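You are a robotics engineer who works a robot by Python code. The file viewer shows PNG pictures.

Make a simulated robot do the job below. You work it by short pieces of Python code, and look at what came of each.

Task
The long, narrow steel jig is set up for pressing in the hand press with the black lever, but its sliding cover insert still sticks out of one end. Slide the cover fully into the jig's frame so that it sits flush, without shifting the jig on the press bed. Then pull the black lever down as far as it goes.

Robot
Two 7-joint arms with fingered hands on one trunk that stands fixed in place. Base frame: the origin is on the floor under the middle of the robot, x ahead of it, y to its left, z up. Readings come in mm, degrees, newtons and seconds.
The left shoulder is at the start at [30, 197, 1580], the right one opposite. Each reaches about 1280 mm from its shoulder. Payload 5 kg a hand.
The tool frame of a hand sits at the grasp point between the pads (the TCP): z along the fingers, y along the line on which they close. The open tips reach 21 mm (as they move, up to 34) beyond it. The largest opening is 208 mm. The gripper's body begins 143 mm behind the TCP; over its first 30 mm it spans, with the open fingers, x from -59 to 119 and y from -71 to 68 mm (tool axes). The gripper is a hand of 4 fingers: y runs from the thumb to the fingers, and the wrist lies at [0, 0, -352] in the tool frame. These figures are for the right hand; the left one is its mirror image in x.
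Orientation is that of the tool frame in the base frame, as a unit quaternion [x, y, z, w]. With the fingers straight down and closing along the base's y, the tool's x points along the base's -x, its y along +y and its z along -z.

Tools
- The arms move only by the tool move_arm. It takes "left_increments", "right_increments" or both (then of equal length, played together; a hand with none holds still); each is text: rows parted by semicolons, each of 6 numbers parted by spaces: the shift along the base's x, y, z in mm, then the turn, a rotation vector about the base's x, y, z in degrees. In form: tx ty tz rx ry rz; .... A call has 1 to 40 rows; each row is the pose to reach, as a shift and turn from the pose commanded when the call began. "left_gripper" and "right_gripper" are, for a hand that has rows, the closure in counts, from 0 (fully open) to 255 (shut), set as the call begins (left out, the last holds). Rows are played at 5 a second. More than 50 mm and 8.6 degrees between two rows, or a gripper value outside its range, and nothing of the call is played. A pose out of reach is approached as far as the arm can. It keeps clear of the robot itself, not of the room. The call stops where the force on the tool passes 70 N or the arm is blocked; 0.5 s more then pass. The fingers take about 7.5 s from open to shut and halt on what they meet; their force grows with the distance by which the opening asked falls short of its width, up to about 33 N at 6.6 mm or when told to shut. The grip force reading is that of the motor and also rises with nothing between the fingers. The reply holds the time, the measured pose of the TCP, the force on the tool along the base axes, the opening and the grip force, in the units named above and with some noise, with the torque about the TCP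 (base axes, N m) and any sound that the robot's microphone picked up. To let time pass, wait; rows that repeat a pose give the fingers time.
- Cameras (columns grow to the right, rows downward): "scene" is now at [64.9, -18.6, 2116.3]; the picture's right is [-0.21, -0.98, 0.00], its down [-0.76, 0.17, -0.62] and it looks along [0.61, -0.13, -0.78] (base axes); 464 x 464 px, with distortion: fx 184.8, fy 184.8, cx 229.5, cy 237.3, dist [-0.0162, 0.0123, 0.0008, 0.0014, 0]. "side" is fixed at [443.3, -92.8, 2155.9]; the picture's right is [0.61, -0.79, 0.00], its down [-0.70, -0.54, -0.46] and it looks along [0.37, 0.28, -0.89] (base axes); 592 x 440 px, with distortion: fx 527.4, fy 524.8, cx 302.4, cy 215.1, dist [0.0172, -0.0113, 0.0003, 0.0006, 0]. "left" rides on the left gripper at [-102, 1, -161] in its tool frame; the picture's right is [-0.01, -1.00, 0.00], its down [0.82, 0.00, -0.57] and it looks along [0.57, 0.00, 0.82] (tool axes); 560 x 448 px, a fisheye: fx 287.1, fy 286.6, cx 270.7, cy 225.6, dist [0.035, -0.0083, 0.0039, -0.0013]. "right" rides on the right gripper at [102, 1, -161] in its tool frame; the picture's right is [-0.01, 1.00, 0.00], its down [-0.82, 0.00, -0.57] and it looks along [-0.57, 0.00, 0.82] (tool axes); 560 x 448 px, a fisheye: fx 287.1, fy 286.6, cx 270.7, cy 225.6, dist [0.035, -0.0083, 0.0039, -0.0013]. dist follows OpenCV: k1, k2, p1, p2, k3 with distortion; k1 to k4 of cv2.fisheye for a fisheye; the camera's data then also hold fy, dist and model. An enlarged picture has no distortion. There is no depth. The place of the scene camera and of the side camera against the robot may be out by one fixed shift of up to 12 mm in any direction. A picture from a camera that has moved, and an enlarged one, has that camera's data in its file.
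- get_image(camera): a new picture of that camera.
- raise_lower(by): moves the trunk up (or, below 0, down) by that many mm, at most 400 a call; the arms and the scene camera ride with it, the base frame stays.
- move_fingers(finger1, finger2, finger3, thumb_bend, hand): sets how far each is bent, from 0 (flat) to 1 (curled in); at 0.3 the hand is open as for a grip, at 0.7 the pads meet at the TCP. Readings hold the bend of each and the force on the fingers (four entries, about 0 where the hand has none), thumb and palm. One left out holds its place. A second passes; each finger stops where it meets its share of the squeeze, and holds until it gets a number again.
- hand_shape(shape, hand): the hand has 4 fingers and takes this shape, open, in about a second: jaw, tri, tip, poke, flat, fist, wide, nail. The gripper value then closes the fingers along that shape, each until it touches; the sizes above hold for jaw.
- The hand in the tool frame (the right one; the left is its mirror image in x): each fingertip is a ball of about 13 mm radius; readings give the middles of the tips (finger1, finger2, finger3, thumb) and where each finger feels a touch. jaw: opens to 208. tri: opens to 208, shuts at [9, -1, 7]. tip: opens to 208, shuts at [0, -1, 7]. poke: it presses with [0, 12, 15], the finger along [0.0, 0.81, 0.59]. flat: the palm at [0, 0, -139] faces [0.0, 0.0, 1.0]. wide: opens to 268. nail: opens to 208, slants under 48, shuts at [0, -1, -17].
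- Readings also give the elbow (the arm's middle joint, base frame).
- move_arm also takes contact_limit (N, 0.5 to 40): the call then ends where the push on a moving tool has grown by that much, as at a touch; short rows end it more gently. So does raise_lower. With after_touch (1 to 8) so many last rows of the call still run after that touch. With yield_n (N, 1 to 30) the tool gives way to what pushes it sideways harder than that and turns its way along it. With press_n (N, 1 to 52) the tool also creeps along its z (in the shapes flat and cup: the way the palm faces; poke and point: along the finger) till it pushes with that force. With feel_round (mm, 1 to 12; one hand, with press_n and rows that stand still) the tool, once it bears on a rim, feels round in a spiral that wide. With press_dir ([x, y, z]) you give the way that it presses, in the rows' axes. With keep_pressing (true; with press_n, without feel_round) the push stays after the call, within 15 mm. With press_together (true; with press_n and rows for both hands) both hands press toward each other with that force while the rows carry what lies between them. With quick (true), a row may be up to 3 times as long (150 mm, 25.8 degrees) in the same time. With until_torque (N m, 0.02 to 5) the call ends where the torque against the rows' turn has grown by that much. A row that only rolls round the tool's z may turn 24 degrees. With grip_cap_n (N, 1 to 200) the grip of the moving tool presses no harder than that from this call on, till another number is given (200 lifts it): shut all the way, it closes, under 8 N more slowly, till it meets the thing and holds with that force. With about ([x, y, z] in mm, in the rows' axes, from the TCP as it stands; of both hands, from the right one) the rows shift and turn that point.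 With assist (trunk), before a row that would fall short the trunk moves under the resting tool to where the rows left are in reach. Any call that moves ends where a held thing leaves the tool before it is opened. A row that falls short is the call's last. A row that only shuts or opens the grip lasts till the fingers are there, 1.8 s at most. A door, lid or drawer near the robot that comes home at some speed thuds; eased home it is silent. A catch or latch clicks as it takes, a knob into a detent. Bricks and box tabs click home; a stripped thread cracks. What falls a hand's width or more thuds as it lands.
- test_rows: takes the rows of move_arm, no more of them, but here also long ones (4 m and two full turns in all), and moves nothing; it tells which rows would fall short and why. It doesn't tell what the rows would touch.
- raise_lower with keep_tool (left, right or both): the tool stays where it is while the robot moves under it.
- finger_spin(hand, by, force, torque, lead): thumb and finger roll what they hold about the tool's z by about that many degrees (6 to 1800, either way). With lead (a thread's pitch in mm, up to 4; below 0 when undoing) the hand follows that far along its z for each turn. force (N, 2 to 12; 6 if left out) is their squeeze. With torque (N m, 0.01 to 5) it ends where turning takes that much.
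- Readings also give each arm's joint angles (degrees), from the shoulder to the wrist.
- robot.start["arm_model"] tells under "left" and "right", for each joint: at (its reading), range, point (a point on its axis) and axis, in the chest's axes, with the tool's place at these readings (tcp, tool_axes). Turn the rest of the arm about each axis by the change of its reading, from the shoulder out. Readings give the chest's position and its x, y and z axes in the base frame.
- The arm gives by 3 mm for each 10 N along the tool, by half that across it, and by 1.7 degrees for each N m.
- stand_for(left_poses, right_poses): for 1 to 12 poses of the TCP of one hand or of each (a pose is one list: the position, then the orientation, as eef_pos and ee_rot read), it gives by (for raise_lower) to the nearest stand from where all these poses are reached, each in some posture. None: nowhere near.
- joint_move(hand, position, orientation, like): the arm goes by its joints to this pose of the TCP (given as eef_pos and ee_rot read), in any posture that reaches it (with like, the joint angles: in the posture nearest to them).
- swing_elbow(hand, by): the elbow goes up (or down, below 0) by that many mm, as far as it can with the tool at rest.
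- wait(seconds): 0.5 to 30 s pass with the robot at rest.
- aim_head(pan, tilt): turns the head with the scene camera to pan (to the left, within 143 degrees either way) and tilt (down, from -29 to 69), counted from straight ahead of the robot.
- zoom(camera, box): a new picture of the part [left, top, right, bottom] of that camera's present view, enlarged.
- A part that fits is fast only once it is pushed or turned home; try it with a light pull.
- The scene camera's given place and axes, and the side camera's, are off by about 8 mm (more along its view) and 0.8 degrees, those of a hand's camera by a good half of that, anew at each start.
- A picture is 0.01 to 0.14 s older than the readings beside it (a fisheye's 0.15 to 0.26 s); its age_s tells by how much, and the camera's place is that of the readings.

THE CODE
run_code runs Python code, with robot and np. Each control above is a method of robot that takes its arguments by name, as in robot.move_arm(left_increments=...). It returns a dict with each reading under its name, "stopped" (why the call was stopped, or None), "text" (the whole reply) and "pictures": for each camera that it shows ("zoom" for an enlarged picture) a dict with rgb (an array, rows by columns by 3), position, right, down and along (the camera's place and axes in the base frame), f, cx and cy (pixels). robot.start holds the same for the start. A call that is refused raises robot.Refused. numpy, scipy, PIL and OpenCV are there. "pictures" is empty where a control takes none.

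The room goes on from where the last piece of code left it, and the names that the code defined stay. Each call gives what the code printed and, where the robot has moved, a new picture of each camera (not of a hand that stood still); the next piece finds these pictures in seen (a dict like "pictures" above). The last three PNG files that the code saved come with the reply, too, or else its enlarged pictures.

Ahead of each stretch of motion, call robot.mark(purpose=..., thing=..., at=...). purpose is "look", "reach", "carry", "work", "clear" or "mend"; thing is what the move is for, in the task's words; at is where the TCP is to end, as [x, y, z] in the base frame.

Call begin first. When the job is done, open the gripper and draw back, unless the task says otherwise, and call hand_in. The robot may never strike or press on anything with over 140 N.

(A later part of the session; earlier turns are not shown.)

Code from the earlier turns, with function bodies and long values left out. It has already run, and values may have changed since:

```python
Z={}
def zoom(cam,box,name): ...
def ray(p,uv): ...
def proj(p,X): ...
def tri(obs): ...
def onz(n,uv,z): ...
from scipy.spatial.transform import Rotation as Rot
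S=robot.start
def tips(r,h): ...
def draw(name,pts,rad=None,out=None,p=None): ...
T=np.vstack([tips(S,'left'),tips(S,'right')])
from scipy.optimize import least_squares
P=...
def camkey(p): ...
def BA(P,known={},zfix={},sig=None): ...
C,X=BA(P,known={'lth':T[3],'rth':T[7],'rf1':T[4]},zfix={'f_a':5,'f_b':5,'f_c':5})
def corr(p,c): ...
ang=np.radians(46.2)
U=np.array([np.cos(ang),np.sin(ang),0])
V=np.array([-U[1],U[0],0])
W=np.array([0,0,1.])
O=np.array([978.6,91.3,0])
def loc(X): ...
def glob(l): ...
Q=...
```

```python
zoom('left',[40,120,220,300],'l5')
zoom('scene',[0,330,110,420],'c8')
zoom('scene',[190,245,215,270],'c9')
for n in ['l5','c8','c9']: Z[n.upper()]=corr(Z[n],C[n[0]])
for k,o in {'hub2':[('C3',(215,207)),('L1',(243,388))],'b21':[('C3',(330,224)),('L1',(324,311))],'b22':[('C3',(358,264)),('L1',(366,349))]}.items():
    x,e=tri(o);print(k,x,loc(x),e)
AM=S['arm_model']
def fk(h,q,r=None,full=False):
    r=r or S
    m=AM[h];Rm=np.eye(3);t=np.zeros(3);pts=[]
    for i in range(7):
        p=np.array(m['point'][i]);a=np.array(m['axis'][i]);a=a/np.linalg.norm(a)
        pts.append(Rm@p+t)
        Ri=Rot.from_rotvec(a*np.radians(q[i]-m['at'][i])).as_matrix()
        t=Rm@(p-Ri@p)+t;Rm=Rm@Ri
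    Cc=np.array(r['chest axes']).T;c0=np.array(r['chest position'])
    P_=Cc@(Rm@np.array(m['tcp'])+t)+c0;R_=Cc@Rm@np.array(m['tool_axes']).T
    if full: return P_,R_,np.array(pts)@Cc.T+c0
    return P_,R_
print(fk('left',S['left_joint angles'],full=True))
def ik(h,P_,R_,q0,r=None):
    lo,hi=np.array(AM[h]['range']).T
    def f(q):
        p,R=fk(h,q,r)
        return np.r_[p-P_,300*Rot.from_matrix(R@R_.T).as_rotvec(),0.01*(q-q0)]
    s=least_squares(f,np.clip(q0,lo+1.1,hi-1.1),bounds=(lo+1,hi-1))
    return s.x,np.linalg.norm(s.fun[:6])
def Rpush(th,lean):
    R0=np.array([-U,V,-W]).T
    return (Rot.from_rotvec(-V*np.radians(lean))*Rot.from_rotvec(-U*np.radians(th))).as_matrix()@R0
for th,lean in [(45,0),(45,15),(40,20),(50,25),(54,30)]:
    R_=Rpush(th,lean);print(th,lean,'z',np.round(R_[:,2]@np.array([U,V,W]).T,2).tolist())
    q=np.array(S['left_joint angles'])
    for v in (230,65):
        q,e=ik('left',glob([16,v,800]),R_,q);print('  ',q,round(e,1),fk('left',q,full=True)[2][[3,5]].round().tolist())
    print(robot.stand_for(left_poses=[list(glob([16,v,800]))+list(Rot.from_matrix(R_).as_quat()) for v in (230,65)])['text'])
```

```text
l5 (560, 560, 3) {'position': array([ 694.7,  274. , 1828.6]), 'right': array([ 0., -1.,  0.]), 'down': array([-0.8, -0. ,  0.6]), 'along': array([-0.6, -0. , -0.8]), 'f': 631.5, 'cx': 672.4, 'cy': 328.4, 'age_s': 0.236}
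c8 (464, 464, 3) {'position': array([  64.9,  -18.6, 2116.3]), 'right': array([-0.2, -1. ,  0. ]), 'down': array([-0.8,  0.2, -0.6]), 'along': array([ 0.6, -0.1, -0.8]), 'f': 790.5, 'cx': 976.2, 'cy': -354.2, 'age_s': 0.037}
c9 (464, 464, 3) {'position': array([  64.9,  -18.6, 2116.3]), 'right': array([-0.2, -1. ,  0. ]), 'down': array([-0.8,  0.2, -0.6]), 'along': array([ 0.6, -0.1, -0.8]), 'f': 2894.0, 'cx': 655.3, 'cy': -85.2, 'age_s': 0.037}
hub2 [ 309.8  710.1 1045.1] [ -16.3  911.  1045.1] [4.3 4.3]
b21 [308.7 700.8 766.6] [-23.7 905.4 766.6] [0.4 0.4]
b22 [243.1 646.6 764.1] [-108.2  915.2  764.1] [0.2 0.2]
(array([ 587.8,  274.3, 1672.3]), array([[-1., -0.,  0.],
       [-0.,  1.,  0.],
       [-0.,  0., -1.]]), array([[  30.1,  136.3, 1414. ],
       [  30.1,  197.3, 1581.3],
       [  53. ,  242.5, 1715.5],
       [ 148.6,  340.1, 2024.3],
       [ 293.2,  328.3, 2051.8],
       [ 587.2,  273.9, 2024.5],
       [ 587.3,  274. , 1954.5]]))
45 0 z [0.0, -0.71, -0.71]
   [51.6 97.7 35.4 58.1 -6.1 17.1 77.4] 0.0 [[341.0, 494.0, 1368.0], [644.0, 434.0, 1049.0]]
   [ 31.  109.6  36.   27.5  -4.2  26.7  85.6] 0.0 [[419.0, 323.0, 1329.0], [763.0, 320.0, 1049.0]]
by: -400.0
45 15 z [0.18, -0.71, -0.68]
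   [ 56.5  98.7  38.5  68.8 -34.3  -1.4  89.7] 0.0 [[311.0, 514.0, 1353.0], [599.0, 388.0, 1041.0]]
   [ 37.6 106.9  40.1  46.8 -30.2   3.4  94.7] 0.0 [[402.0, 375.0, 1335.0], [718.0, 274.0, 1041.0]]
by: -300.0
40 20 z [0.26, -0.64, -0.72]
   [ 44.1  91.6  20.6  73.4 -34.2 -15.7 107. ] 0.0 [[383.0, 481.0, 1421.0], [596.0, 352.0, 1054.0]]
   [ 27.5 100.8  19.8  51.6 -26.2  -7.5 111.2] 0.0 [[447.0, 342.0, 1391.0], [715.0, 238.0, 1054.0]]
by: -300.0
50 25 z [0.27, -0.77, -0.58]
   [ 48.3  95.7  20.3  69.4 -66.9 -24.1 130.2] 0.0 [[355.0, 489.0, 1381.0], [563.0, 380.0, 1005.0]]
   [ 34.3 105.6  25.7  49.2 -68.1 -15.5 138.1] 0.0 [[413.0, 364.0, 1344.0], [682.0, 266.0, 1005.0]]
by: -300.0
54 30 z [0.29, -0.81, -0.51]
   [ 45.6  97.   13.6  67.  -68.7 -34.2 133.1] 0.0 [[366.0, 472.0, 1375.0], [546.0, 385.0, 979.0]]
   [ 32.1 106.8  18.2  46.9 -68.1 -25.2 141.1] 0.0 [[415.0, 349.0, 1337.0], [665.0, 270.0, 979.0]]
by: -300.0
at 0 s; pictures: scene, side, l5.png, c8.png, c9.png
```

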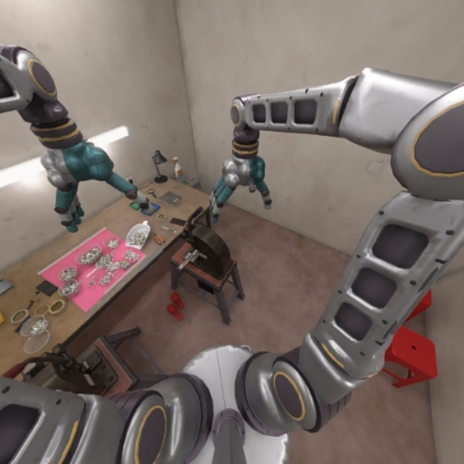

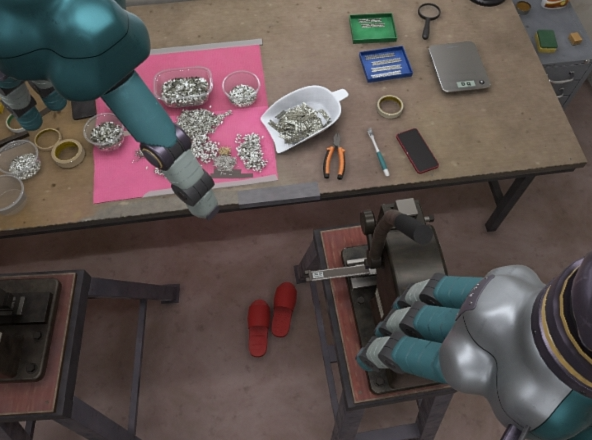

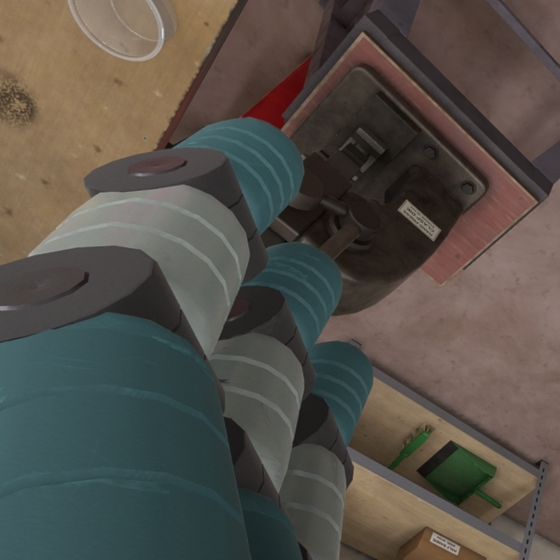

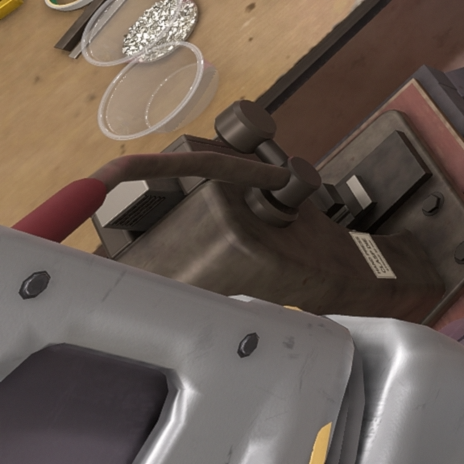

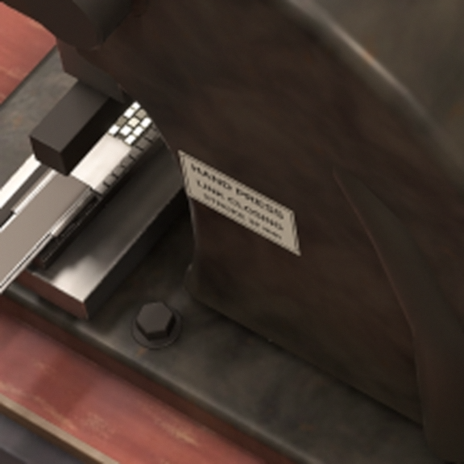

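```python
print(onz('C8',(95,193),1337),onz('C8',(125,168),1281))
def rows_to(P0,R0,poses):
    return '; '.join(' '.join('%.2f'%a for a in np.r_[np.array(p)-P0,np.degrees(Rot.from_matrix(R@R0.T).as_rotvec())]) for p,R in poses)
PL=np.array(S['left_eef_pos']);RL=Rot.from_quat(S['left_ee_rot']).as_matrix()
for th,lean in [(35,25),(45,15),(40,35)]:
    R_=Rpush(th,lean)
    poses=[(glob([-60,330,1150]),R_),(glob([0,260,900]),R_),(glob([16,200,790]),R_),(glob([16,130,790]),R_),(glob([16,55,790]),R_)]
    print(th,lean,robot.test_rows(left_increments=rows_to(PL,RL,poses))['text'])
```

```text
[ 268.4  662.2 1337. ] [ 298.2  694.1 1281. ]
35 25 every row is in reach
left fingertips at the last pose, as now bent (base frame): [[927.0, 249.0, 740.0], [904.0, 225.0, 724.0], [881.0, 201.0, 709.0], [1003.0, 49.0, 849.0]]
45 15 every row is in reach
left fingertips at the last pose, as now bent (base frame): [[934.0, 235.0, 715.0], [909.0, 209.0, 706.0], [884.0, 183.0, 696.0], [999.0, 63.0, 869.0]]
40 35 every row is in reach
left fingertips at the last pose, as now bent (base frame): [[941.0, 253.0, 746.0], [920.0, 231.0, 724.0], [899.0, 209.0, 703.0], [989.0, 43.0, 850.0]]
at 0 s; pictures: scene, side
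```

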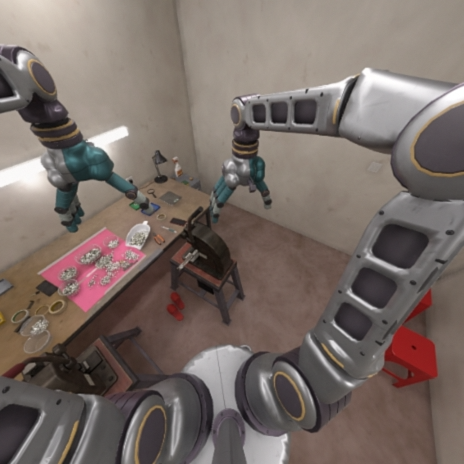

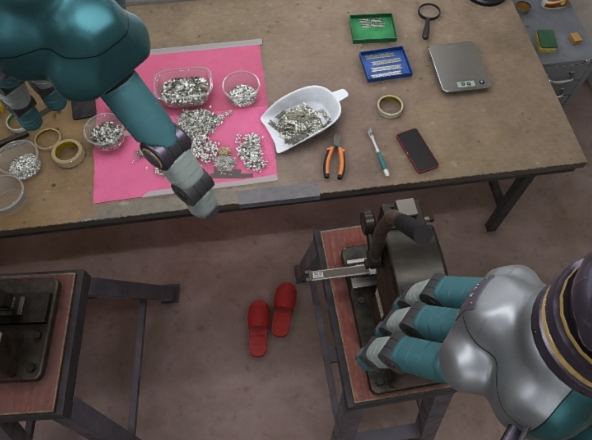

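```python
robot.mark(purpose='reach',thing='sliding cover insert',at=[float(a) for a in glob([16,200,795])])
r=robot.hand_shape(shape='poke',hand='left')
print(r['text'])
zoom('scene',[30,130,160,240],'c10')
```

```text
time_s: 1.6
left_eef_pos: [593.1, 273.1, 1667.8]
left_ee_rot: [0.0, 1.0, 0.0, 0.0]
left_contact_force: [-0.8, -0.5, -0.8]
left_wrist_torque: [0.04, 0.0, 0.0]
left_finger_gap: 0.0
left_grip_force: 0.0
left_shape: poke
left_bend: [0.8, 0.77, 0.8, 0.35]
left_finger forces: [0.0, 0.0, 0.0, 0.0, 0.0, 0.0]
left_fingertips: [[-37.5, 15.3, -47.0], [-0.4, 20.5, -44.6], [36.8, 15.4, -47.8], [0.1, 1.9, 3.1]]
left_joint angles: [-8.8, 9.3, -0.6, 89.2, -19.9, 84.7, 100.6]
left_elbow: [147.6, 342.4, 2021.0]
right_eef_pos: [623.4, -190.2, 1578.3]
right_ee_rot: [0.0, 1.0, -0.001, -0.001]
right_contact_force: [-0.2, 0.1, 0.1]
right_wrist_torque: [0.0, 0.0, 0.02]
right_finger_gap: 207.9
right_grip_force: 0.1
right_shape: jaw
right_bend: [0.3, 0.3, 0.3, 0.3]
right_finger forces: [0.0, 0.0, 0.1, 0.0, 0.1, 0.0]
right_fingertips: [[37.7, 116.0, 9.2], [-0.1, 116.1, 9.4], [-37.1, 115.9, 9.3], [0.3, -118.6, 6.6]]
right_joint angles: [-9.1, 16.2, 3.8, 94.8, -21.4, 74.8, -70.5]
right_elbow: [201.3, -323.8, 2011.2]
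trunk travel left (down, up): [-432.0, 58.0]
chest position: [5.5, 0.8, 1579.5]
chest axes: [[1.0, 0.0, -0.0034], [0.0, 1.0, -0.0002], [0.0034, 0.0002, 1.0]]
head pan, tilt: [-12.4, 51.2]
c10 (464, 464, 3) {'position': array([  65. ,  -18.7, 2116.2]), 'right': array([-0.2, -1. ,  0. ]), 'down': array([-0.8,  0.2, -0.6]), 'along': array([ 0.6, -0.1, -0.8]), 'f': 654.4, 'cx': 710.8, 'cy': 418.7, 'age_s': 0.036}
at 2 s; pictures: scene, left, side, c10.png
```

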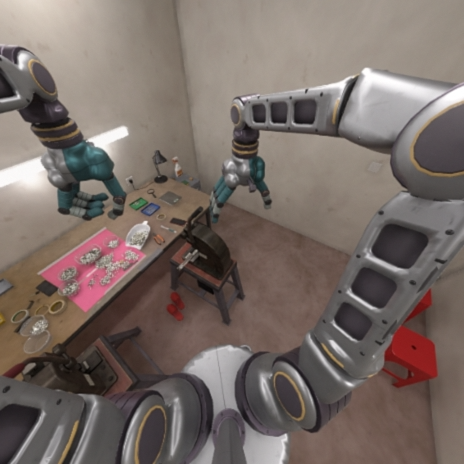

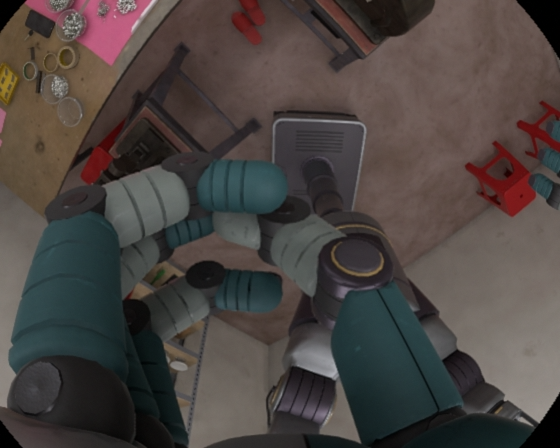

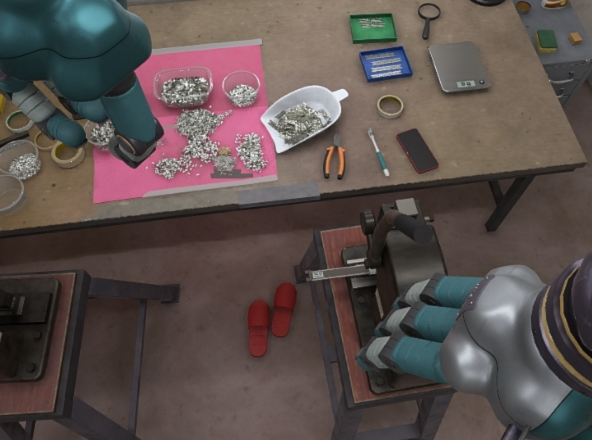

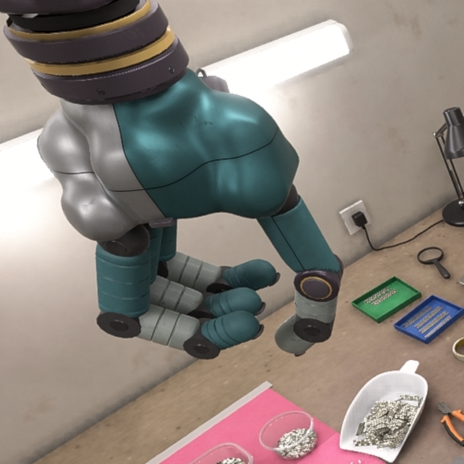

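```python
from scipy.spatial.transform import Slerp
CMD={'left':[np.array([593.,274.,1668.]),RL.copy()],'right':[np.array(S['right_eef_pos']),Rot.from_quat(S['right_ee_rot']).as_matrix()]}
def interp(P0,R0,P1,R1,step=35,dstep=5,ease=True,nmin=1):
    a=np.degrees(Rot.from_matrix(R1@R0.T).magnitude());d=np.linalg.norm(P1-P0)
    n=int(max(nmin,np.ceil(d/step),np.ceil(a/dstep)))
    t=np.arange(1,n+1)/n
    if ease and n>3: t=0.6*t+0.4*(3*t**2-2*t**3)
    sl=Slerp([0,1],Rot.from_matrix([R0,R1]))
    return [(P0+(P1-P0)*s,sl(min(s,1)).as_matrix()) for s in t]
def show(r,h='left'):
    f=np.array(r[h+'_contact_force'])
    print('t',r['time_s'],'stopped',r['stopped'],'| tcp',loc(r[h+'_eef_pos']),'cmd',loc(CMD[h][0]),'rot err',np.degrees(Rot.from_matrix(Rot.from_quat(r[h+'_ee_rot']).as_matrix()@CMD[h][1].T).as_rotvec()))
    print('  F uvw',np.array([f@U,f@V,f@W]),'T',r[h+'_wrist_torque'],'ff',r[h+'_finger forces'],'gap',r[h+'_finger_gap'],'bend',r[h+'_bend'])
    print('  tips',loc(tips(r,h)).round(1).tolist())
    print('  q',r[h+'_joint angles'],'elbow',r[h+'_elbow'],'chest',r['chest position'])
def play(h,poses,**kw):
    global r
    P0,R0=CMD[h]
    r=robot.move_arm(**{h+'_increments':rows_to(P0,R0,poses)},**kw)
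    if r['stopped'] is None: CMD[h]=[np.array(poses[-1][0]),poses[-1][1].copy()]
    else: CMD[h]=[np.array(r[h+'_eef_pos']),Rot.from_quat(r[h+'_ee_rot']).as_matrix()]
    show(r,h);return r
RP=Rpush(54,15)
play('left',interp(*CMD['left'],glob([-35,290,1130]),RP,step=36))
```

```text
t 6.3 stopped None | tcp [ -37.4  291.5 1130.9] cmd [ -35.  290. 1130.] rot err [-0.1  0.3  0.1]
  F uvw [ 0.2  0.6 -0.2] T [-0.01, 0.01, 0.01] ff [0.1, 0.1, 0.1, 0.1, 0.0, 0.0] gap 0.0 bend [0.81, 0.81, 0.81, 0.34]
  tips [[-6.2, 345.4, 1155.7], [-41.6, 344.7, 1147.6], [-77.1, 344.6, 1137.9], [-36.7, 287.7, 1127.6]]
  q [74.2, 70.4, 52.4, 114.1, 22.0, -9.9, 40.5] elbow [186.7, 652.0, 1558.5] chest [5.6, 2.0, 1580.2]
at 6 s; pictures: scene, left, side
```

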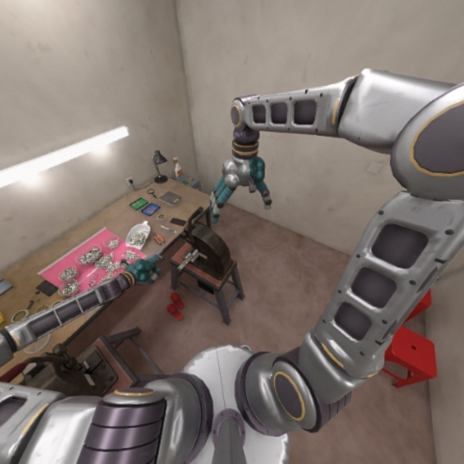

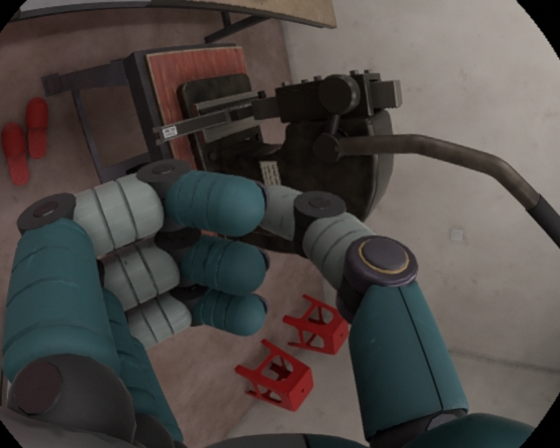

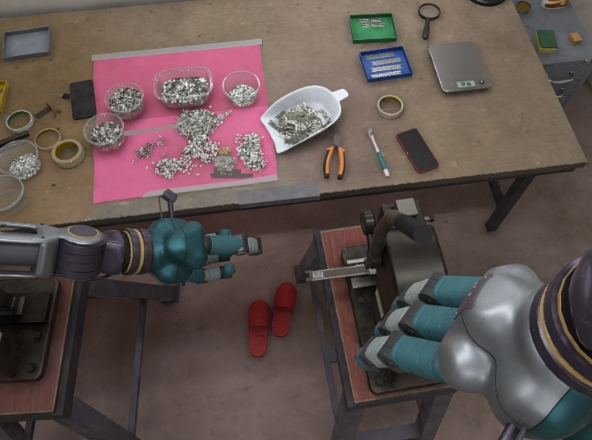

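```python
RA=r
zoom('left',[150,80,290,160],'a1')
zoom('left',[300,60,560,260],'a2')
zoom('scene',[0,300,130,430],'c11')
```

```text
a1 (560, 560, 3) {'position': array([ 700.5,  409.8, 1249.1]), 'right': array([ 0.3, -0.6,  0.8]), 'down': array([-0.9, -0.3,  0.1]), 'along': array([ 0.2, -0.8, -0.6]), 'f': 1003.6, 'cx': 486.7, 'cy': 690.7, 'age_s': 0.252}
a2 (560, 560, 3) {'position': array([ 700.5,  409.8, 1249.1]), 'right': array([ 0.3, -0.6,  0.8]), 'down': array([-0.9, -0.3,  0.1]), 'along': array([ 0.2, -0.8, -0.6]), 'f': 241.0, 'cx': 42.8, 'cy': 516.7, 'age_s': 0.252}
c11 (464, 464, 3) {'position': array([  64.9,  -16.7, 2117.8]), 'right': array([-0.2, -1. ,  0. ]), 'down': array([-0.8,  0.2, -0.6]), 'along': array([ 0.6, -0.1, -0.8]), 'f': 659.4, 'cx': 818.5, 'cy': -222.1, 'age_s': 0.02}
at 6 s; pictures: a1.png, a2.png, c11.png
```

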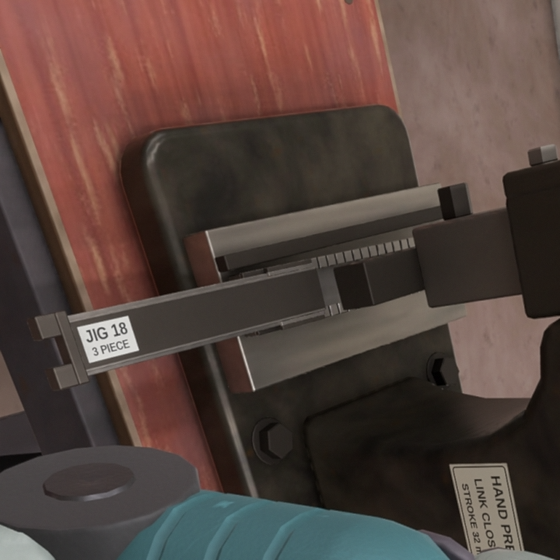

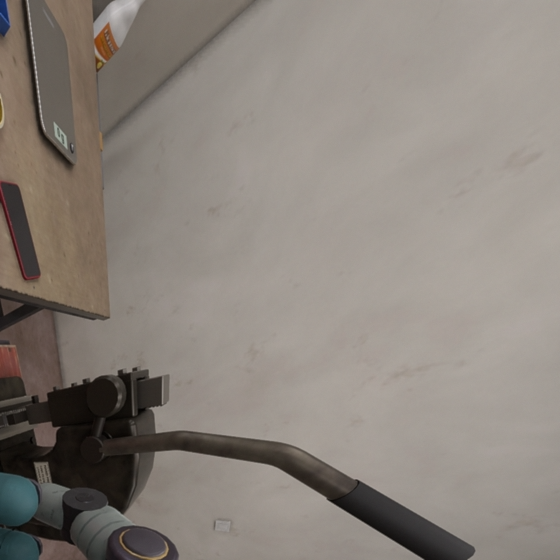

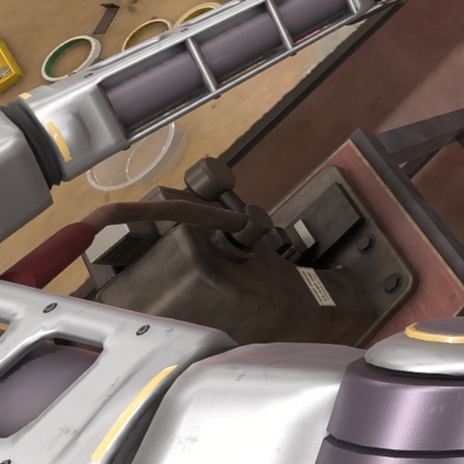

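```python
Z['C11']=corr(Z['c11'],C['c']);print(onz('C11',(80,235),1337),onz('C11',(108,211),1281))
def jac(h,q):
    p,R=fk(h,q);J=np.zeros((6,7))
    for i in range(7):
        d=q.copy();d[i]+=0.01;p2,R2=fk(h,d)
        J[:,i]=np.r_[(p2-p)/1000,Rot.from_matrix(R2@R.T).as_rotvec()]/np.radians(0.01)
    return p,R,J
def simq(h,q,poses,k=0,qn=None):
    q=np.array(q,float);out=[]
    for P_,R_ in poses:
        for it in range(6):
            p,R,J=jac(h,q)
            e=np.r_[(P_-p)/1000,Rot.from_matrix(R_@R.T).as_rotvec()]
            Jp=J.T@np.linalg.inv(J@J.T+1e-4*np.eye(6))
            dq=np.degrees(Jp@e)*(0.5 if it<3 else 1)
            if k: dq+=(np.eye(7)-Jp@J)@(qn-q)*k
            q=q+dq
        out.append(q.copy())
    return out
path=interp(np.array([593.,274.,1668.]),RL,glob([-35,290,1130]),RP,step=36)
qs=simq('left',S['left_joint angles'],path)
print(qs[-1],fk('left',qs[-1],full=True)[2][3])
# self motion
q=np.array(r['left_joint angles']);P_,R_=fk('left',q);sw=[]
for i in range(40):
    p,R,J=jac('left',q);n=np.linalg.svd(J)[2][-1]
    if i==0:
        if fk('left',q+n,full=True)[2][3][2]<fk('left',q,full=True)[2][3][2]: n=-n
    elif n@nprev<0: n=-n
    nprev=n;q=simq('left',q+5*n,[(P_,R_)])[0];sw.append(q)
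    if i%3==2:
        pa=interp(P_,R_,glob([16,230,800]),RP)+interp(glob([16,230,800]),RP,glob([16,60,800]),RP)
        qq=simq('left',q,pa);E=np.array([fk('left',a,full=True)[2][3] for a in qq])
        print(q,fk('left',q,full=True)[2][3],'->',E[len(pa)-6],E[-1],qq[-1])
```

```text
[ 269.1  667.1 1337. ] [ 301.4  697.3 1281. ]
[ 74.   71.5  52.7 112.8  25.9  -9.5  36. ] [ 190.2  649.2 1551.9]
[ 73.   69.   50.7 114.1  12.2  -9.3  51.6] [ 195.2  648.3 1572.1] -> [ 259.2  506.  1293.2] [ 370.6  364.4 1286.5] [ 41.7 114.1  51.4  39.1   4.3  13.3  46.3]
[ 71.9  67.7  49.  114.1   2.3  -9.1  62.6] [ 202.   645.8 1582.8] -> [ 251.9  504.1 1285.6] [ 364.3  363.9 1279.1] [ 42.7 115.3  55.7  39.1  -7.7  13.3  53.8]
[ 70.7  66.5  47.4 114.1  -7.6  -9.2  73.6] [ 208.9  643.  1593.2] -> [ 244.4  501.5 1277.5] [ 357.9  362.6 1271.5] [ 43.7 116.7  60.1  39.  -19.6  13.7  61.1]
[ 69.4  65.3  45.6 114.1 -17.4  -9.6  84.7] [ 216.2  639.6 1603.8] -> [ 236.3  497.9 1268.4] [ 351.4  360.2 1263.5] [ 44.6 118.3  64.7  39.  -31.3  14.5  68. ]
[ 67.9  63.9  43.6 114.1 -27.1 -10.4  95.7] [ 224.5  635.2 1615.6] -> [ 227.2  492.7 1257.8] [ 344.7  356.6 1255.1] [ 45.4 120.   69.8  39.  -42.7  15.7  74.2]
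[ 65.9  62.4  41.  114.1 -36.5 -11.7 106.7] [ 234.6  629.3 1629.3] -> [ 216.9  485.2 1245.1] [ 338.   351.7 1246.5] [ 46.1 121.8  75.2  39.  -53.1  17.3  79.1]
[ 63.3  60.5  37.6 114.1 -45.3 -13.8 117.7] [ 247.8  620.5 1646.2] -> [ 206.   474.8 1230.8] [ 332.1  345.8 1238.5] [ 46.5 123.7  80.5  39.  -61.9  19.   82.6]
[ 59.5  58.2  32.8 114.1 -53.  -17.  128.2] [ 265.7  606.9 1667.6] -> [ 335.4  496.1 1361.6] [ 416.4  342.9 1335.6] [  31.7  107.3   20.3   39.  -109.1  -21.2  192.6]
[ 54.2  55.6  26.1 114.1 -58.7 -21.6 137.6] [ 289.3  586.1 1692.8] -> [ 358.4  483.4 1378.5] [ 423.7  334.6 1342.7] [  29.6  106.7   14.7   39.  -101.3  -23.4  191. ]
[ 47.3  53.4  17.7 114.1 -62.  -27.2 145.3] [ 316.5  557.8 1718.3] -> [ 379.9  467.1 1392.7] [ 430.3  325.5 1348.7] [ 27.4 106.2   9.1  39.  -94.6 -25.6 190.2]
[ 39.6  52.    8.4 114.1 -63.5 -33.3 151.4] [ 344.6  523.8 1740.2] -> [ 400.2  447.1 1404.2] [ 436.6  314.9 1354. ] [ 25.2 106.    3.3  39.  -88.  -28.  190.1]
[ 31.5  51.6  -1.3 114.1 -63.7 -39.4 156.6] [ 371.9  485.6 1756.7] -> [ 418.9  423.6 1412.9] [ 442.6  302.3 1358.6] [ 22.7 106.   -3.1  39.  -81.5 -30.6 190.6]
[ 23.3  52.3 -11.1 114.1 -63.1 -45.7 161.2] [ 398.1  443.5 1767.5] -> [ 435.4  397.1 1418.4] [ 447.8  288.1 1362. ] [ 20.  106.3  -9.9  39.  -75.  -33.3 191.6]
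at 6 s; pictures: none, as the robot has not moved
```

```python
RED=np.vstack([np.linspace([312,712,1045],[300,696,1281],8),np.linspace([300,696,1281],[269,665,1337],4),np.linspace([269,665,1337],[216,618,1425],6)])
def segd(a,b,Pp):
    t=np.clip((Pp-a)@(b-a)/((b-a)@(b-a)),0,1);return np.linalg.norm(a+t[:,None]*(b-a)-Pp,axis=1).min()
def clear(q,Pp=RED):
    pts=fk('left',q,full=True)[2]
    return min(segd(pts[1],pts[3],Pp),segd(pts[3],pts[4],Pp),segd(pts[4],pts[5],Pp))
q0=np.array(r['left_joint angles'])
for si in [None,20,26,29,32]:
  q=q0 if si is None else sw[si]
  for th,lean in [(54,15),(54,0),(45,10),(45,25),(54,30),(40,0),(54,-10)]:
    Rr=Rpush(th,lean)
    w=[(P_,R_),(glob([16,215,1060]),Rr),(glob([16,215,800]),Rr),(glob([16,60,800]),Rr)]
    pa=sum([interp(*w[i],*w[i+1],step=50,dstep=8) for i in range(3)],[])
    qq=np.array(simq('left',q,pa));c=[clear(a) for a in qq]
    print(si,th,lean,'start',round(clear(q)),'min',round(min(c)),int(np.argmin(c)),'q2max',qq[:,1].max().round(),'q7',qq[:,6].min().round(),qq[:,6].max().round(),'end',qq[-1].round())
Q={'prongFar':[('S2',(41,251)),('R2',(456,192)),('a1',(47,327))],
'prongNear':[('S2',(47,296)),('R2',(433,163)),('a1',(66,376))],
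'label':[('S2',(108,270)),('R2',(391,216)),('a1',(108,340))],
'plateNearCorner':[('S2',(314,348)),('R2',(194,259)),('a1',(253,390))],
'plateFarCorner':[('S2',(280,184)),('R2',(283,356)),('a1',(206,231))],
'coverInnerNear':[('S2',(414,256)),('R2',(160,368)),('a1',(325,308))]}
for k,o in Q.items():
    x,e=tri(o);print(k,loc(x),e)
for uv in [(440,186),(465,184),(470,213),(457,217),(443,219),(463,316)]: print(uv,loc(onz('a1',uv,773)),loc(onz('a1',uv,790)))
zoom('left',[185,85,280,150],'a3')
zoom('left',[290,65,410,185],'a4')
```

```text
None 54 15 start 96 min 66 4 q2max 113.0 q7 31.0 40.0 end [ 40. 113.  47.  39.  17.  14.  38.]
None 54 0 start 96 min 122 0 q2max 117.0 q7 43.0 66.0 end [ 28. 117.  25.  11.  28.  38.  66.]
None 45 10 start 96 min 132 0 q2max 104.0 q7 39.0 52.0 end [ 30. 104.  24.  41.  33.  11.  52.]
None 45 25 start 96 min 80 4 q2max 112.0 q7 33.0 40.0 end [ 42. 112.  50.  51.   9.  -8.  36.]
None 54 30 start 96 min 18 2 q2max 122.0 q7 23.0 38.0 end [ 49. 122.  68.  46.  -7.   3.  24.]
None 40 0 start 96 min 170 0 q2max 107.0 q7 45.0 80.0 end [ 20. 107.  -0.  26.  39.  29.  80.]
None 54 -10 start 96 min 124 0 q2max 119.0 q7 43.0 79.0 end [ 26. 119.  15.   4.  33.  49.  79.]
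20 54 15 start 180 min 75 5 q2max 123.0 q7 82.0 118.0 end [ 46. 123.  79.  39. -60.  19.  82.]
20 54 0 start 180 min 63 4 q2max 122.0 q7 75.0 121.0 end [ 31. 122.  83.  11. -38.  39.  75.]
20 45 10 start 180 min 148 7 q2max 111.0 q7 106.0 122.0 end [ 39. 111.  51.  41. -48.  13. 106.]
20 45 25 start 180 min 207 7 q2max 104.0 q7 109.0 115.0 end [ 32. 104.  25.  51. -41. -13. 115.]
20 54 30 start 180 min 141 6 q2max 110.0 q7 107.0 137.0 end [ 38. 110.  32.  46. -80. -18. 137.]
20 40 0 start 180 min 176 6 q2max 111.0 q7 105.0 127.0 end [ 31. 111.  49.  26. -36.  29. 105.]
20 54 -10 start 180 min 66 4 q2max 122.0 q7 75.0 121.0 end [ 51. 119.  72.  45. -48.  32.  98.]
26 54 15 start 228 min 139 5 q2max 107.0 q7 139.0 191.0 end [  30.  107.   17.   39. -104.  -23.  191.]
26 54 0 start 228 min 32 2 q2max 123.0 q7 76.0 149.0 end [ 31. 123.  94.  11. -50.  40.  76.]
26 45 10 start 228 min 140 7 q2max 114.0 q7 115.0 143.0 end [ 41. 114.  61.  41. -68.  17. 115.]
26 45 25 start 228 min 249 8 q2max 102.0 q7 121.0 131.0 end [ 27. 102.  15.  51. -45. -16. 129.]
26 54 30 start 228 min 204 6 q2max 107.0 q7 120.0 142.0 end [ 31. 107.  18.  46. -68. -25. 142.]
26 40 0 start 228 min 149 6 q2max 114.0 q7 110.0 147.0 end [ 32. 114.  62.  26. -54.  31. 110.]
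26 54 -10 start 228 min 16 2 q2max 124.0 q7 74.0 149.0 end [ 56. 124.  80.  54. -66.  32. 109.]
29 54 15 start 255 min 200 6 q2max 106.0 q7 147.0 190.0 end [ 28. 106.  10.  39. -96. -25. 190.]
29 54 0 start 255 min 226 6 q2max 117.0 q7 159.0 243.0 end [  25.  117.   -3.   11. -120.  -40.  243.]
29 45 10 start 255 min 176 6 q2max 102.0 q7 148.0 213.0 end [  23.  102.    5.   41. -107.  -18.  213.]
29 45 25 start 255 min 270 8 q2max 102.0 q7 127.0 138.0 end [ 25. 102.  10.  51. -46. -18. 136.]
29 54 30 start 255 min 233 6 q2max 106.0 q7 125.0 145.0 end [ 29. 106.  12.  46. -64. -28. 145.]
29 40 0 start 255 min 126 5 q2max 115.0 q7 111.0 164.0 end [ 33. 115.  69.  26. -62.  33. 111.]
29 54 -10 start 255 min 248 0 q2max 125.0 q7 159.0 265.0 end [  27.  125.  -12.   -8. -123.  -52.  265.]
32 54 15 start 281 min 240 6 q2max 106.0 q7 153.0 190.0 end [ 25. 106.   4.  39. -89. -28. 190.]
32 54 0 start 281 min 249 6 q2max 117.0 q7 165.0 242.0 end [  24.  117.   -8.   11. -114.  -41.  242.]
32 45 10 start 281 min 252 7 q2max 102.0 q7 155.0 211.0 end [  21.  102.   -0.   41. -100.  -20.  211.]
32 45 25 start 281 min 294 8 q2max 101.0 q7 133.0 144.0 end [ 22. 101.   5.  51. -46. -21. 142.]
32 54 30 start 281 min 263 7 q2max 106.0 q7 131.0 148.0 end [ 26. 106.   5.  46. -60. -31. 148.]
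32 40 0 start 281 min 299 7 q2max 107.0 q7 164.0 255.0 end [  16.  107.  -16.   26. -120.  -32.  255.]
32 54 -10 start 281 min 264 7 q2max 121.0 q7 165.0 259.0 end [  20.   95.   -1.   55. -106.  -37.  226.]
prongFar [ 25.7 170.  803.4] [1.1 2.5 3.5]
prongNear [  3.8 170.4 803.2] [1.7 2.7 4.2]
label [ 14.  140.  799.1] [2.1 1.4 3.3]
plateNearCorner [-31.7  51.1 780. ] [2.3 1.8 3.9]
plateFarCorner [ 51.   51.  781.1] [2.2 1.4 3.5]
coverInnerNear [ -1.   -0.4 798. ] [2.2 2.9 5.1]
(440, 186) [  52.8 -159.1  773. ] [  52.2 -138.4  790. ]
(465, 184) [  50.9 -186.   773. ] [  50.5 -164.3  790. ]
(470, 213) [  32.7 -185.3  773. ] [  32.8 -163.7  790. ]
(457, 217) [  32.1 -170.4  773. ] [  32.3 -149.3  790. ]
(443, 219) [  33.  -155.3  773. ] [  33.1 -134.7  790. ]
(463, 316) [ -29.9 -155.4  773. ] [ -27.5 -134.8  790. ]
a3 (560, 560, 3) {'position': array([ 700.5,  409.8, 1249.1]), 'right': array([ 0.3, -0.6,  0.8]), 'down': array([-0.9, -0.3,  0.1]), 'along': array([ 0.2, -0.8, -0.6]), 'f': 1526.7, 'cx': 506.6, 'cy': 901.9, 'age_s': 0.252}
a4 (560, 560, 3) {'position': array([ 700.5,  409.8, 1249.1]), 'right': array([ 0.3, -0.6,  0.8]), 'down': array([-0.9, -0.3,  0.1]), 'along': array([ 0.2, -0.8, -0.6]), 'f': 1051.5, 'cx': -63.2, 'cy': 709.7, 'age_s': 0.252}
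at 6 s; pictures: a3.png, a4.png
```

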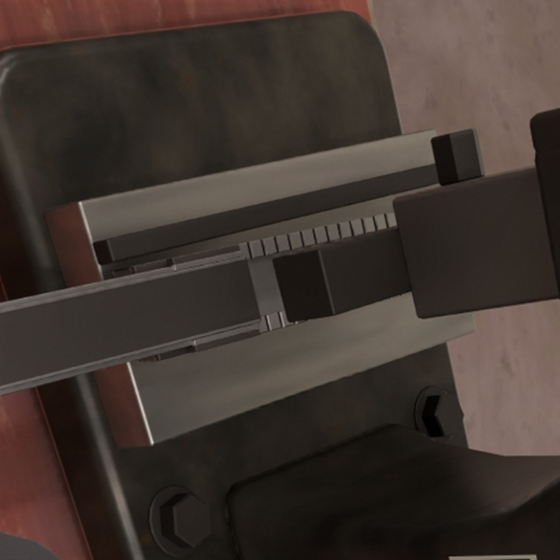

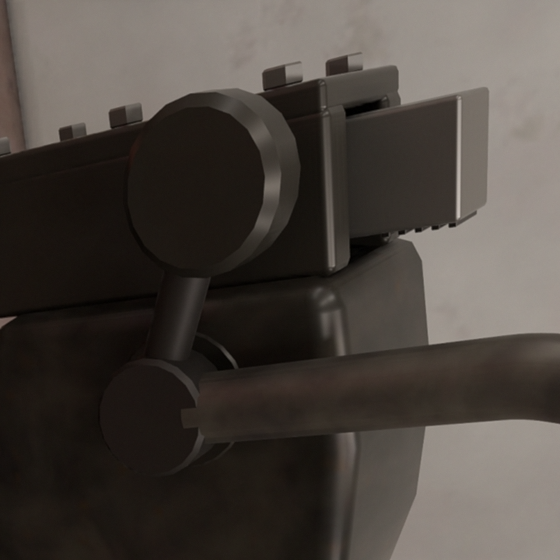

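```python
RP=Rpush(43,4)
def bez(pts,R0,R1,n,rf=(0,1)):
    from math import comb
    pts=np.array(pts,float);m=len(pts)-1
    tt=np.linspace(0,1,400);B=sum(comb(m,i)*(tt**i*(1-tt)**(m-i))[:,None]*pts[i] for i in range(m+1))
    s=np.r_[0,np.cumsum(np.linalg.norm(np.diff(B,axis=0),axis=1))];s/=s[-1]
    t=np.arange(1,n+1)/n;t=0.5*t+0.5*(3*t**2-2*t**3)
    sl=Slerp([0,1],Rot.from_matrix([R0,R1]))
    return [(np.array([np.interp(a,s,B[:,k]) for k in range(3)]),sl(np.clip((a-rf[0])/(rf[1]-rf[0]),0,1)).as_matrix()) for a in t]
pa=bez([CMD['left'][0],glob([15,205,1090]),glob([15,212,803])],CMD['left'][1],RP,16,(0,0.35))
qq=np.array(simq('left',r['left_joint angles'],pa));c=[round(clear(a)) for a in qq];print(c,qq[-1])
if min(c)>=96 and min(c[2:])>135:
    play('left',pa)
    RB=r
    zoom('left',[190,110,370,270],'b1')
```

```text
[115, 138, 163, 190, 216, 243, 234, 223, 215, 209, 205, 204, 206, 210, 214, 219] [43.9 93.5 23.4 61.3 34.4 11.9 47.2]
t 9.9 stopped None | tcp [ 11.4 211.6 806.1] cmd [ 15. 212. 803.] rot err [-0.3  0.1  0. ]
  F uvw [-0.1  0.3  0.8] T [0.05, -0.01, 0.03] ff [0.1, 0.0, 0.1, 0.0, 0.0, 0.1] gap 0.0 bend [0.81, 0.81, 0.81, 0.34]
  tips [[46.3, 261.5, 834.2], [10.0, 260.6, 832.9], [-26.7, 260.6, 830.1], [11.5, 208.5, 802.0]]
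  q [44.9, 92.5, 24.5, 64.0, 35.1, 10.4, 45.5] elbow [378.1, 480.6, 1414.0] chest [6.4, 1.6, 1579.4]
b1 (560, 560, 3) {'position': array([820.7, 389. , 929.8]), 'right': array([ 0.5, -0.5,  0.7]), 'down': array([-0.9, -0.3,  0.4]), 'along': array([ 0. , -0.8, -0.6]), 'f': 821.4, 'cx': 249.0, 'cy': 394.7, 'age_s': 0.251}
at 10 s; pictures: scene, left, side, b1.png
```

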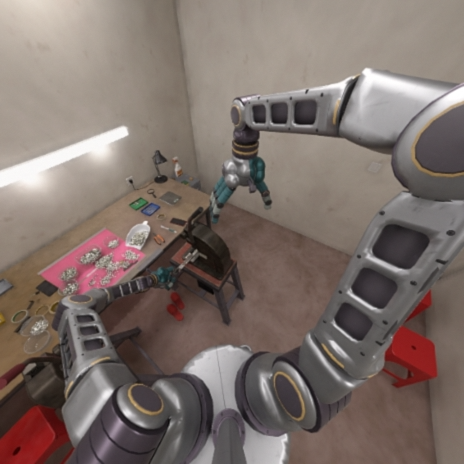

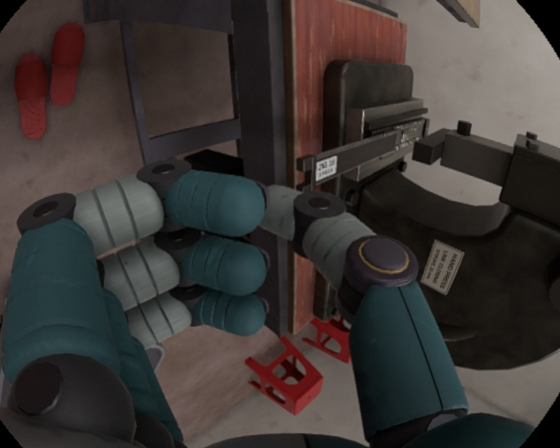

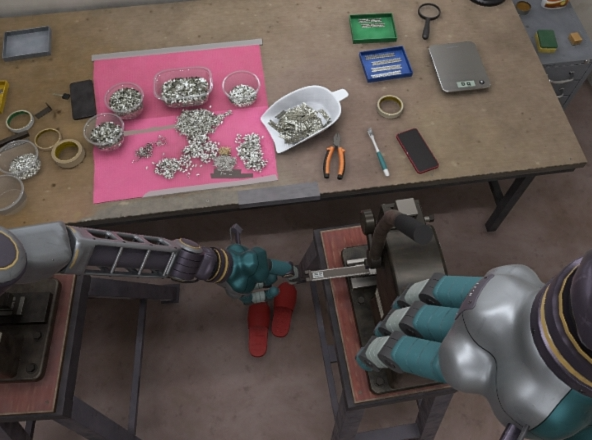

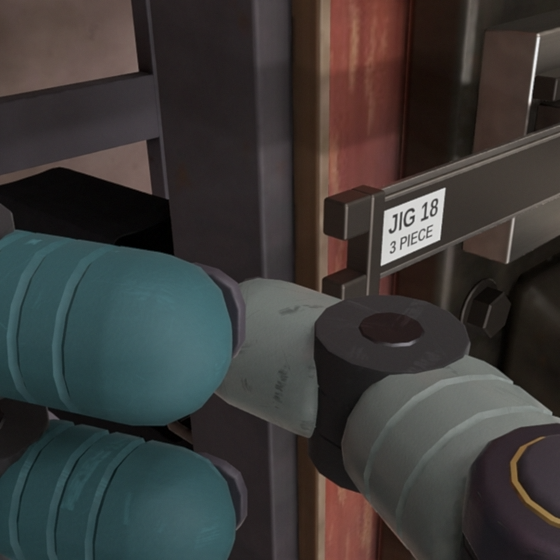

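```python
zoom('left',[345,90,439,184],'b2')
zoom('side',[275,240,374,314],'s6')
zoom('scene',[158,246,202,290],'c12')
```

```text
b2 (560, 560, 3) {'position': array([820.7, 389. , 929.8]), 'right': array([ 0.5, -0.5,  0.7]), 'down': array([-0.9, -0.3,  0.4]), 'along': array([ 0. , -0.8, -0.6]), 'f': 1257.2, 'cx': -334.4, 'cy': 734.5, 'age_s': 0.251}
s6 (444, 592, 3) {'position': array([ 443.3,  -92.8, 2155.9]), 'right': array([ 0.6, -0.8,  0. ]), 'down': array([-0.7, -0.5, -0.5]), 'along': array([ 0.4,  0.3, -0.9]), 'f': 3148.6, 'cx': 163.9, 'cy': -149.2, 'age_s': 0.015}
c12 (464, 464, 3) {'position': array([  66.6,  -17.7, 2117.7]), 'right': array([-0.2, -1. ,  0. ]), 'down': array([-0.8,  0.2, -0.6]), 'along': array([ 0.6, -0.1, -0.8]), 'f': 1932.9, 'cx': 751.4, 'cy': -90.1, 'age_s': 0.019}
at 10 s; pictures: b2.png, s6.png, c12.png
```

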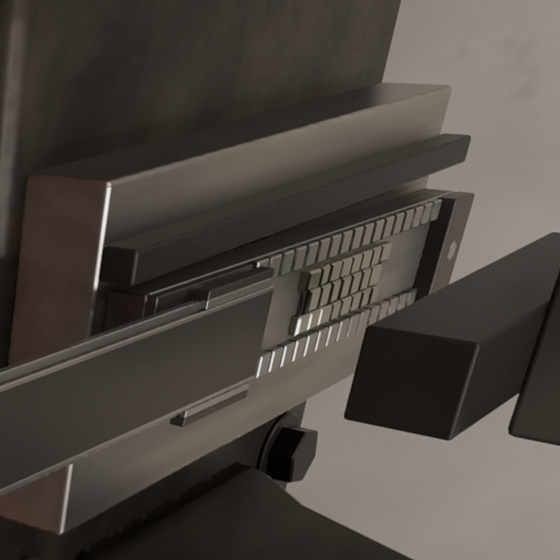

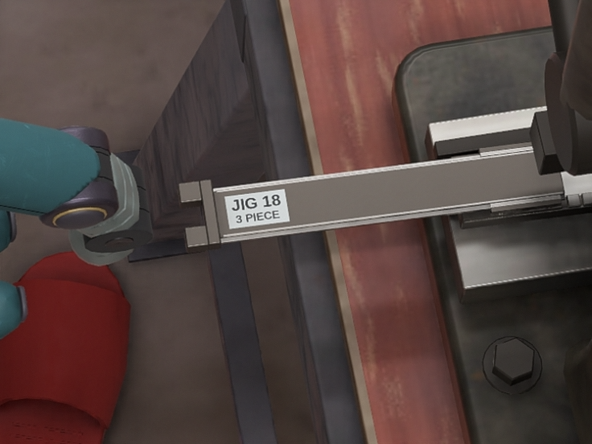

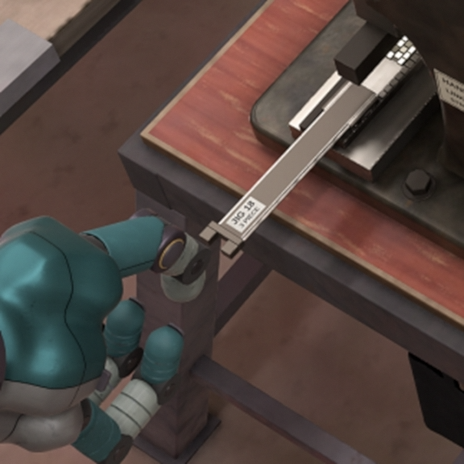

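```python
P2=dict(P)
for k in ['woodcorner3','coverInnerNear','plateNearCorner','railFarCorner']: P2.pop(k)
P2.update({
'lab1':[('a1',(78,326)),('b1',(384,211)),('s6',(224,195))],
'lab2':[('a1',(127,316)),('b1',(445,188)),('s6',(286,189))],
'lab3':[('a1',(137,350)),('b1',(441,241)),('s6',(289,223))],
'lab4':[('a1',(88,362)),('b1',(381,265)),('s6',(228,230))],
'plFar':[('b2',(109,181)),('a3',(79,202)),('s5',(144,125)),('r5',(360,290))],
'plNear':[('b2',(62,533)),('a3',(152,444)),('s6',(463,288)),('r5',(261,182))],
'plEnd':[('b2',(451,86)),('a3',(432,130))],
'covFar':[('b2',(273,288)),('a3',(248,259))],
'covNear':[('b2',(257,370)),('a3',(260,320)),('s5',(407,258))],
'pTF':[('b2',(478,343)),('a3',(319,250))],
'pTN':[('b2',(450,439)),('a3',(335,315)),('s5',(371,210))],
'pBF':[('b2',(367,328)),('a3',(273,258))],
'pBN':[('b2',(345,418)),('a3',(287,321)),('s5',(361,222))],
'wallFar':[('b2',(207,292)),('a3',(173,261)),('s5',(242,174))],
'wallNear':[('b2',(184,425)),('a3',(196,351)),('s5',(264,294))],
'prF_outer':[('b1',(347,204)),('a1',(35,317)),('s6',(179,184))],
'prF_inner':[('b1',(346,239)),('a1',(40,339)),('s6',(181,203))],
})
def BA2(P,known={},zfix={}):
    cams=['c','l','r','s'];cid=lambda n:cams.index(n[0] if n[0] in 'crs' else 'l')
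    names=list(P)
    X0=np.array([tri(P[k])[0] if len(P[k])>1 else known[k] for k in names])
    ob=[]
    for j,k in enumerate(names):
        for n,uv in P[k]:
            o,d=ray(Z[n],uv);A=np.array([Z[n]['right'],Z[n]['down'],Z[n]['along']]).T
            ob.append((j,cid(n),o,d,A,max(1.5/Z[n]['f'],0.0006 if n[0] in 'sc' else 0.0015)))
    def res(x):
        c=x[:24].reshape(-1,6);X=x[24:].reshape(-1,3);r=[]
        for i,cn in enumerate(cams):
            sp,sr=(9,0.6) if cn in 'sc' else (3,0.3)
            r+=list(c[i,:3]/sp)+list(c[i,3:]/sr)
        for j,i,o,d,A,s in ob:
            o=o+A@c[i,:3];d=d+np.cross(A@np.radians(c[i,3:]),d)
            e=X[j]-o;e/=np.linalg.norm(e);r+=list((e-d)/s)
        for j,k in enumerate(names):
            if k in known: r+=list((X[j]-known[k])/2)
            if k in zfix: r.append((X[j,2]-zfix[k])/3)
        return np.array(r)
    s=least_squares(res,np.r_[np.zeros(24),X0.ravel()],loss='soft_l1')
    c=s.x[:24].reshape(-1,6);X=s.x[24:].reshape(-1,3)
    print('cost',s.cost)
    for cn,cc in zip(cams,c): print(cn,cc[:3],np.round(cc[3:],2).tolist())
    for k,x in zip(names,X): print(k,loc(x))
    return dict(zip(cams,c)),dict(zip(names,X))
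C2,X2=BA2(P2,known={'lth':T[3],'rth':T[7],'rf1':T[4]},zfix={'f_a':5,'f_b':5,'f_c':5})
def fix(n):
    p=Z[n];c=C2[n[0] if n[0] in 'crs' else 'l'];A=np.array([p['right'],p['down'],p['along']]).T
    Z[n.upper()]=corr(p,np.r_[A@c[:3],A@c[3:]]);return Z[n.upper()]
zoom('left',[390,105,440,155],'b3')
zoom('left',[285,140,335,190],'b4')
for n in [k for k in Z if k[0].islower()]: fix(n)
draw('B1',tips(r,'left'),13)
```

```text
cost 29.236185117022195
c [-5.8 10.2  3.3] [0.49, 0.42, 0.09]
l [-3.8 -0.2  6.5] [-0.07, -0.51, 0.43]
r [-1.6 -3.   2.3] [0.05, -0.49, -0.06]
s [-3.6  6.  -3.5] [0.4, 0.19, 0.61]
levend [-189.3   23.9 1425.2]
prongFar [ 27.3 165.4 796.2]
prongNear [  5.3 166.  795.2]
label [ 14.3 135.9 793.5]
bolt [-63.5  27.9 757.8]
bolt2 [-285.4   29.2  760.4]
woodcorner [183.4  96.9 716.7]
woodcorner2 [-321.5   99.2  721.3]
f_a [376.1 657.6   4.9]
f_b [292.5 667.6   4.9]
f_c [-450.5  158.6    5. ]
heel1 [ 72.  271.3  19.7]
heel2 [  9.4 369.4   3.2]
lth [-220.7  321.8 1662.7]
rth [-534.8  -21.6 1573.7]
rf1 [-390.4  169.8 1569. ]
lab1 [ 25.1 149.5 788.6]
lab2 [ 23.9 120.9 787.6]
lab3 [  7.9 122.1 788.2]
lab4 [  9.3 150.  788.2]
plFar [ 53.6  44.8 768. ]
plNear [-29.7  45.8 768. ]
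plEnd [  53.5 -152.8  767.4]
covFar [ 22.8  -9.8 785.5]
covNear [  2.4  -7.7 786.2]
pTF [ 21.1   6.1 838.1]
pTN [ -0.7   5.7 837.7]
pBF [ 21.2   6.9 815.4]
pBN [  0.6   7.7 815.7]
wallFar [ 28.9  27.  786.3]
wallNear [ -1.9  28.4 786.8]
prF_outer [ 33.2 169.4 792.4]
prF_inner [ 24.1 170.1 792.6]
b3 (560, 560, 3) {'position': array([820.7, 389. , 929.8]), 'right': array([ 0.5, -0.5,  0.7]), 'down': array([-0.9, -0.3,  0.4]), 'along': array([ 0. , -0.8, -0.6]), 'f': 2089.0, 'cx': -922.3, 'cy': 1081.1, 'age_s': 0.251}
b4 (560, 560, 3) {'position': array([820.7, 389. , 929.8]), 'right': array([ 0.5, -0.5,  0.7]), 'down': array([-0.9, -0.3,  0.4]), 'along': array([ 0. , -0.8, -0.6]), 'f': 2089.0, 'cx': -16.5, 'cy': 735.7, 'age_s': 0.251}
at 10 s; pictures: b3.png, b4.png, B1.png
```

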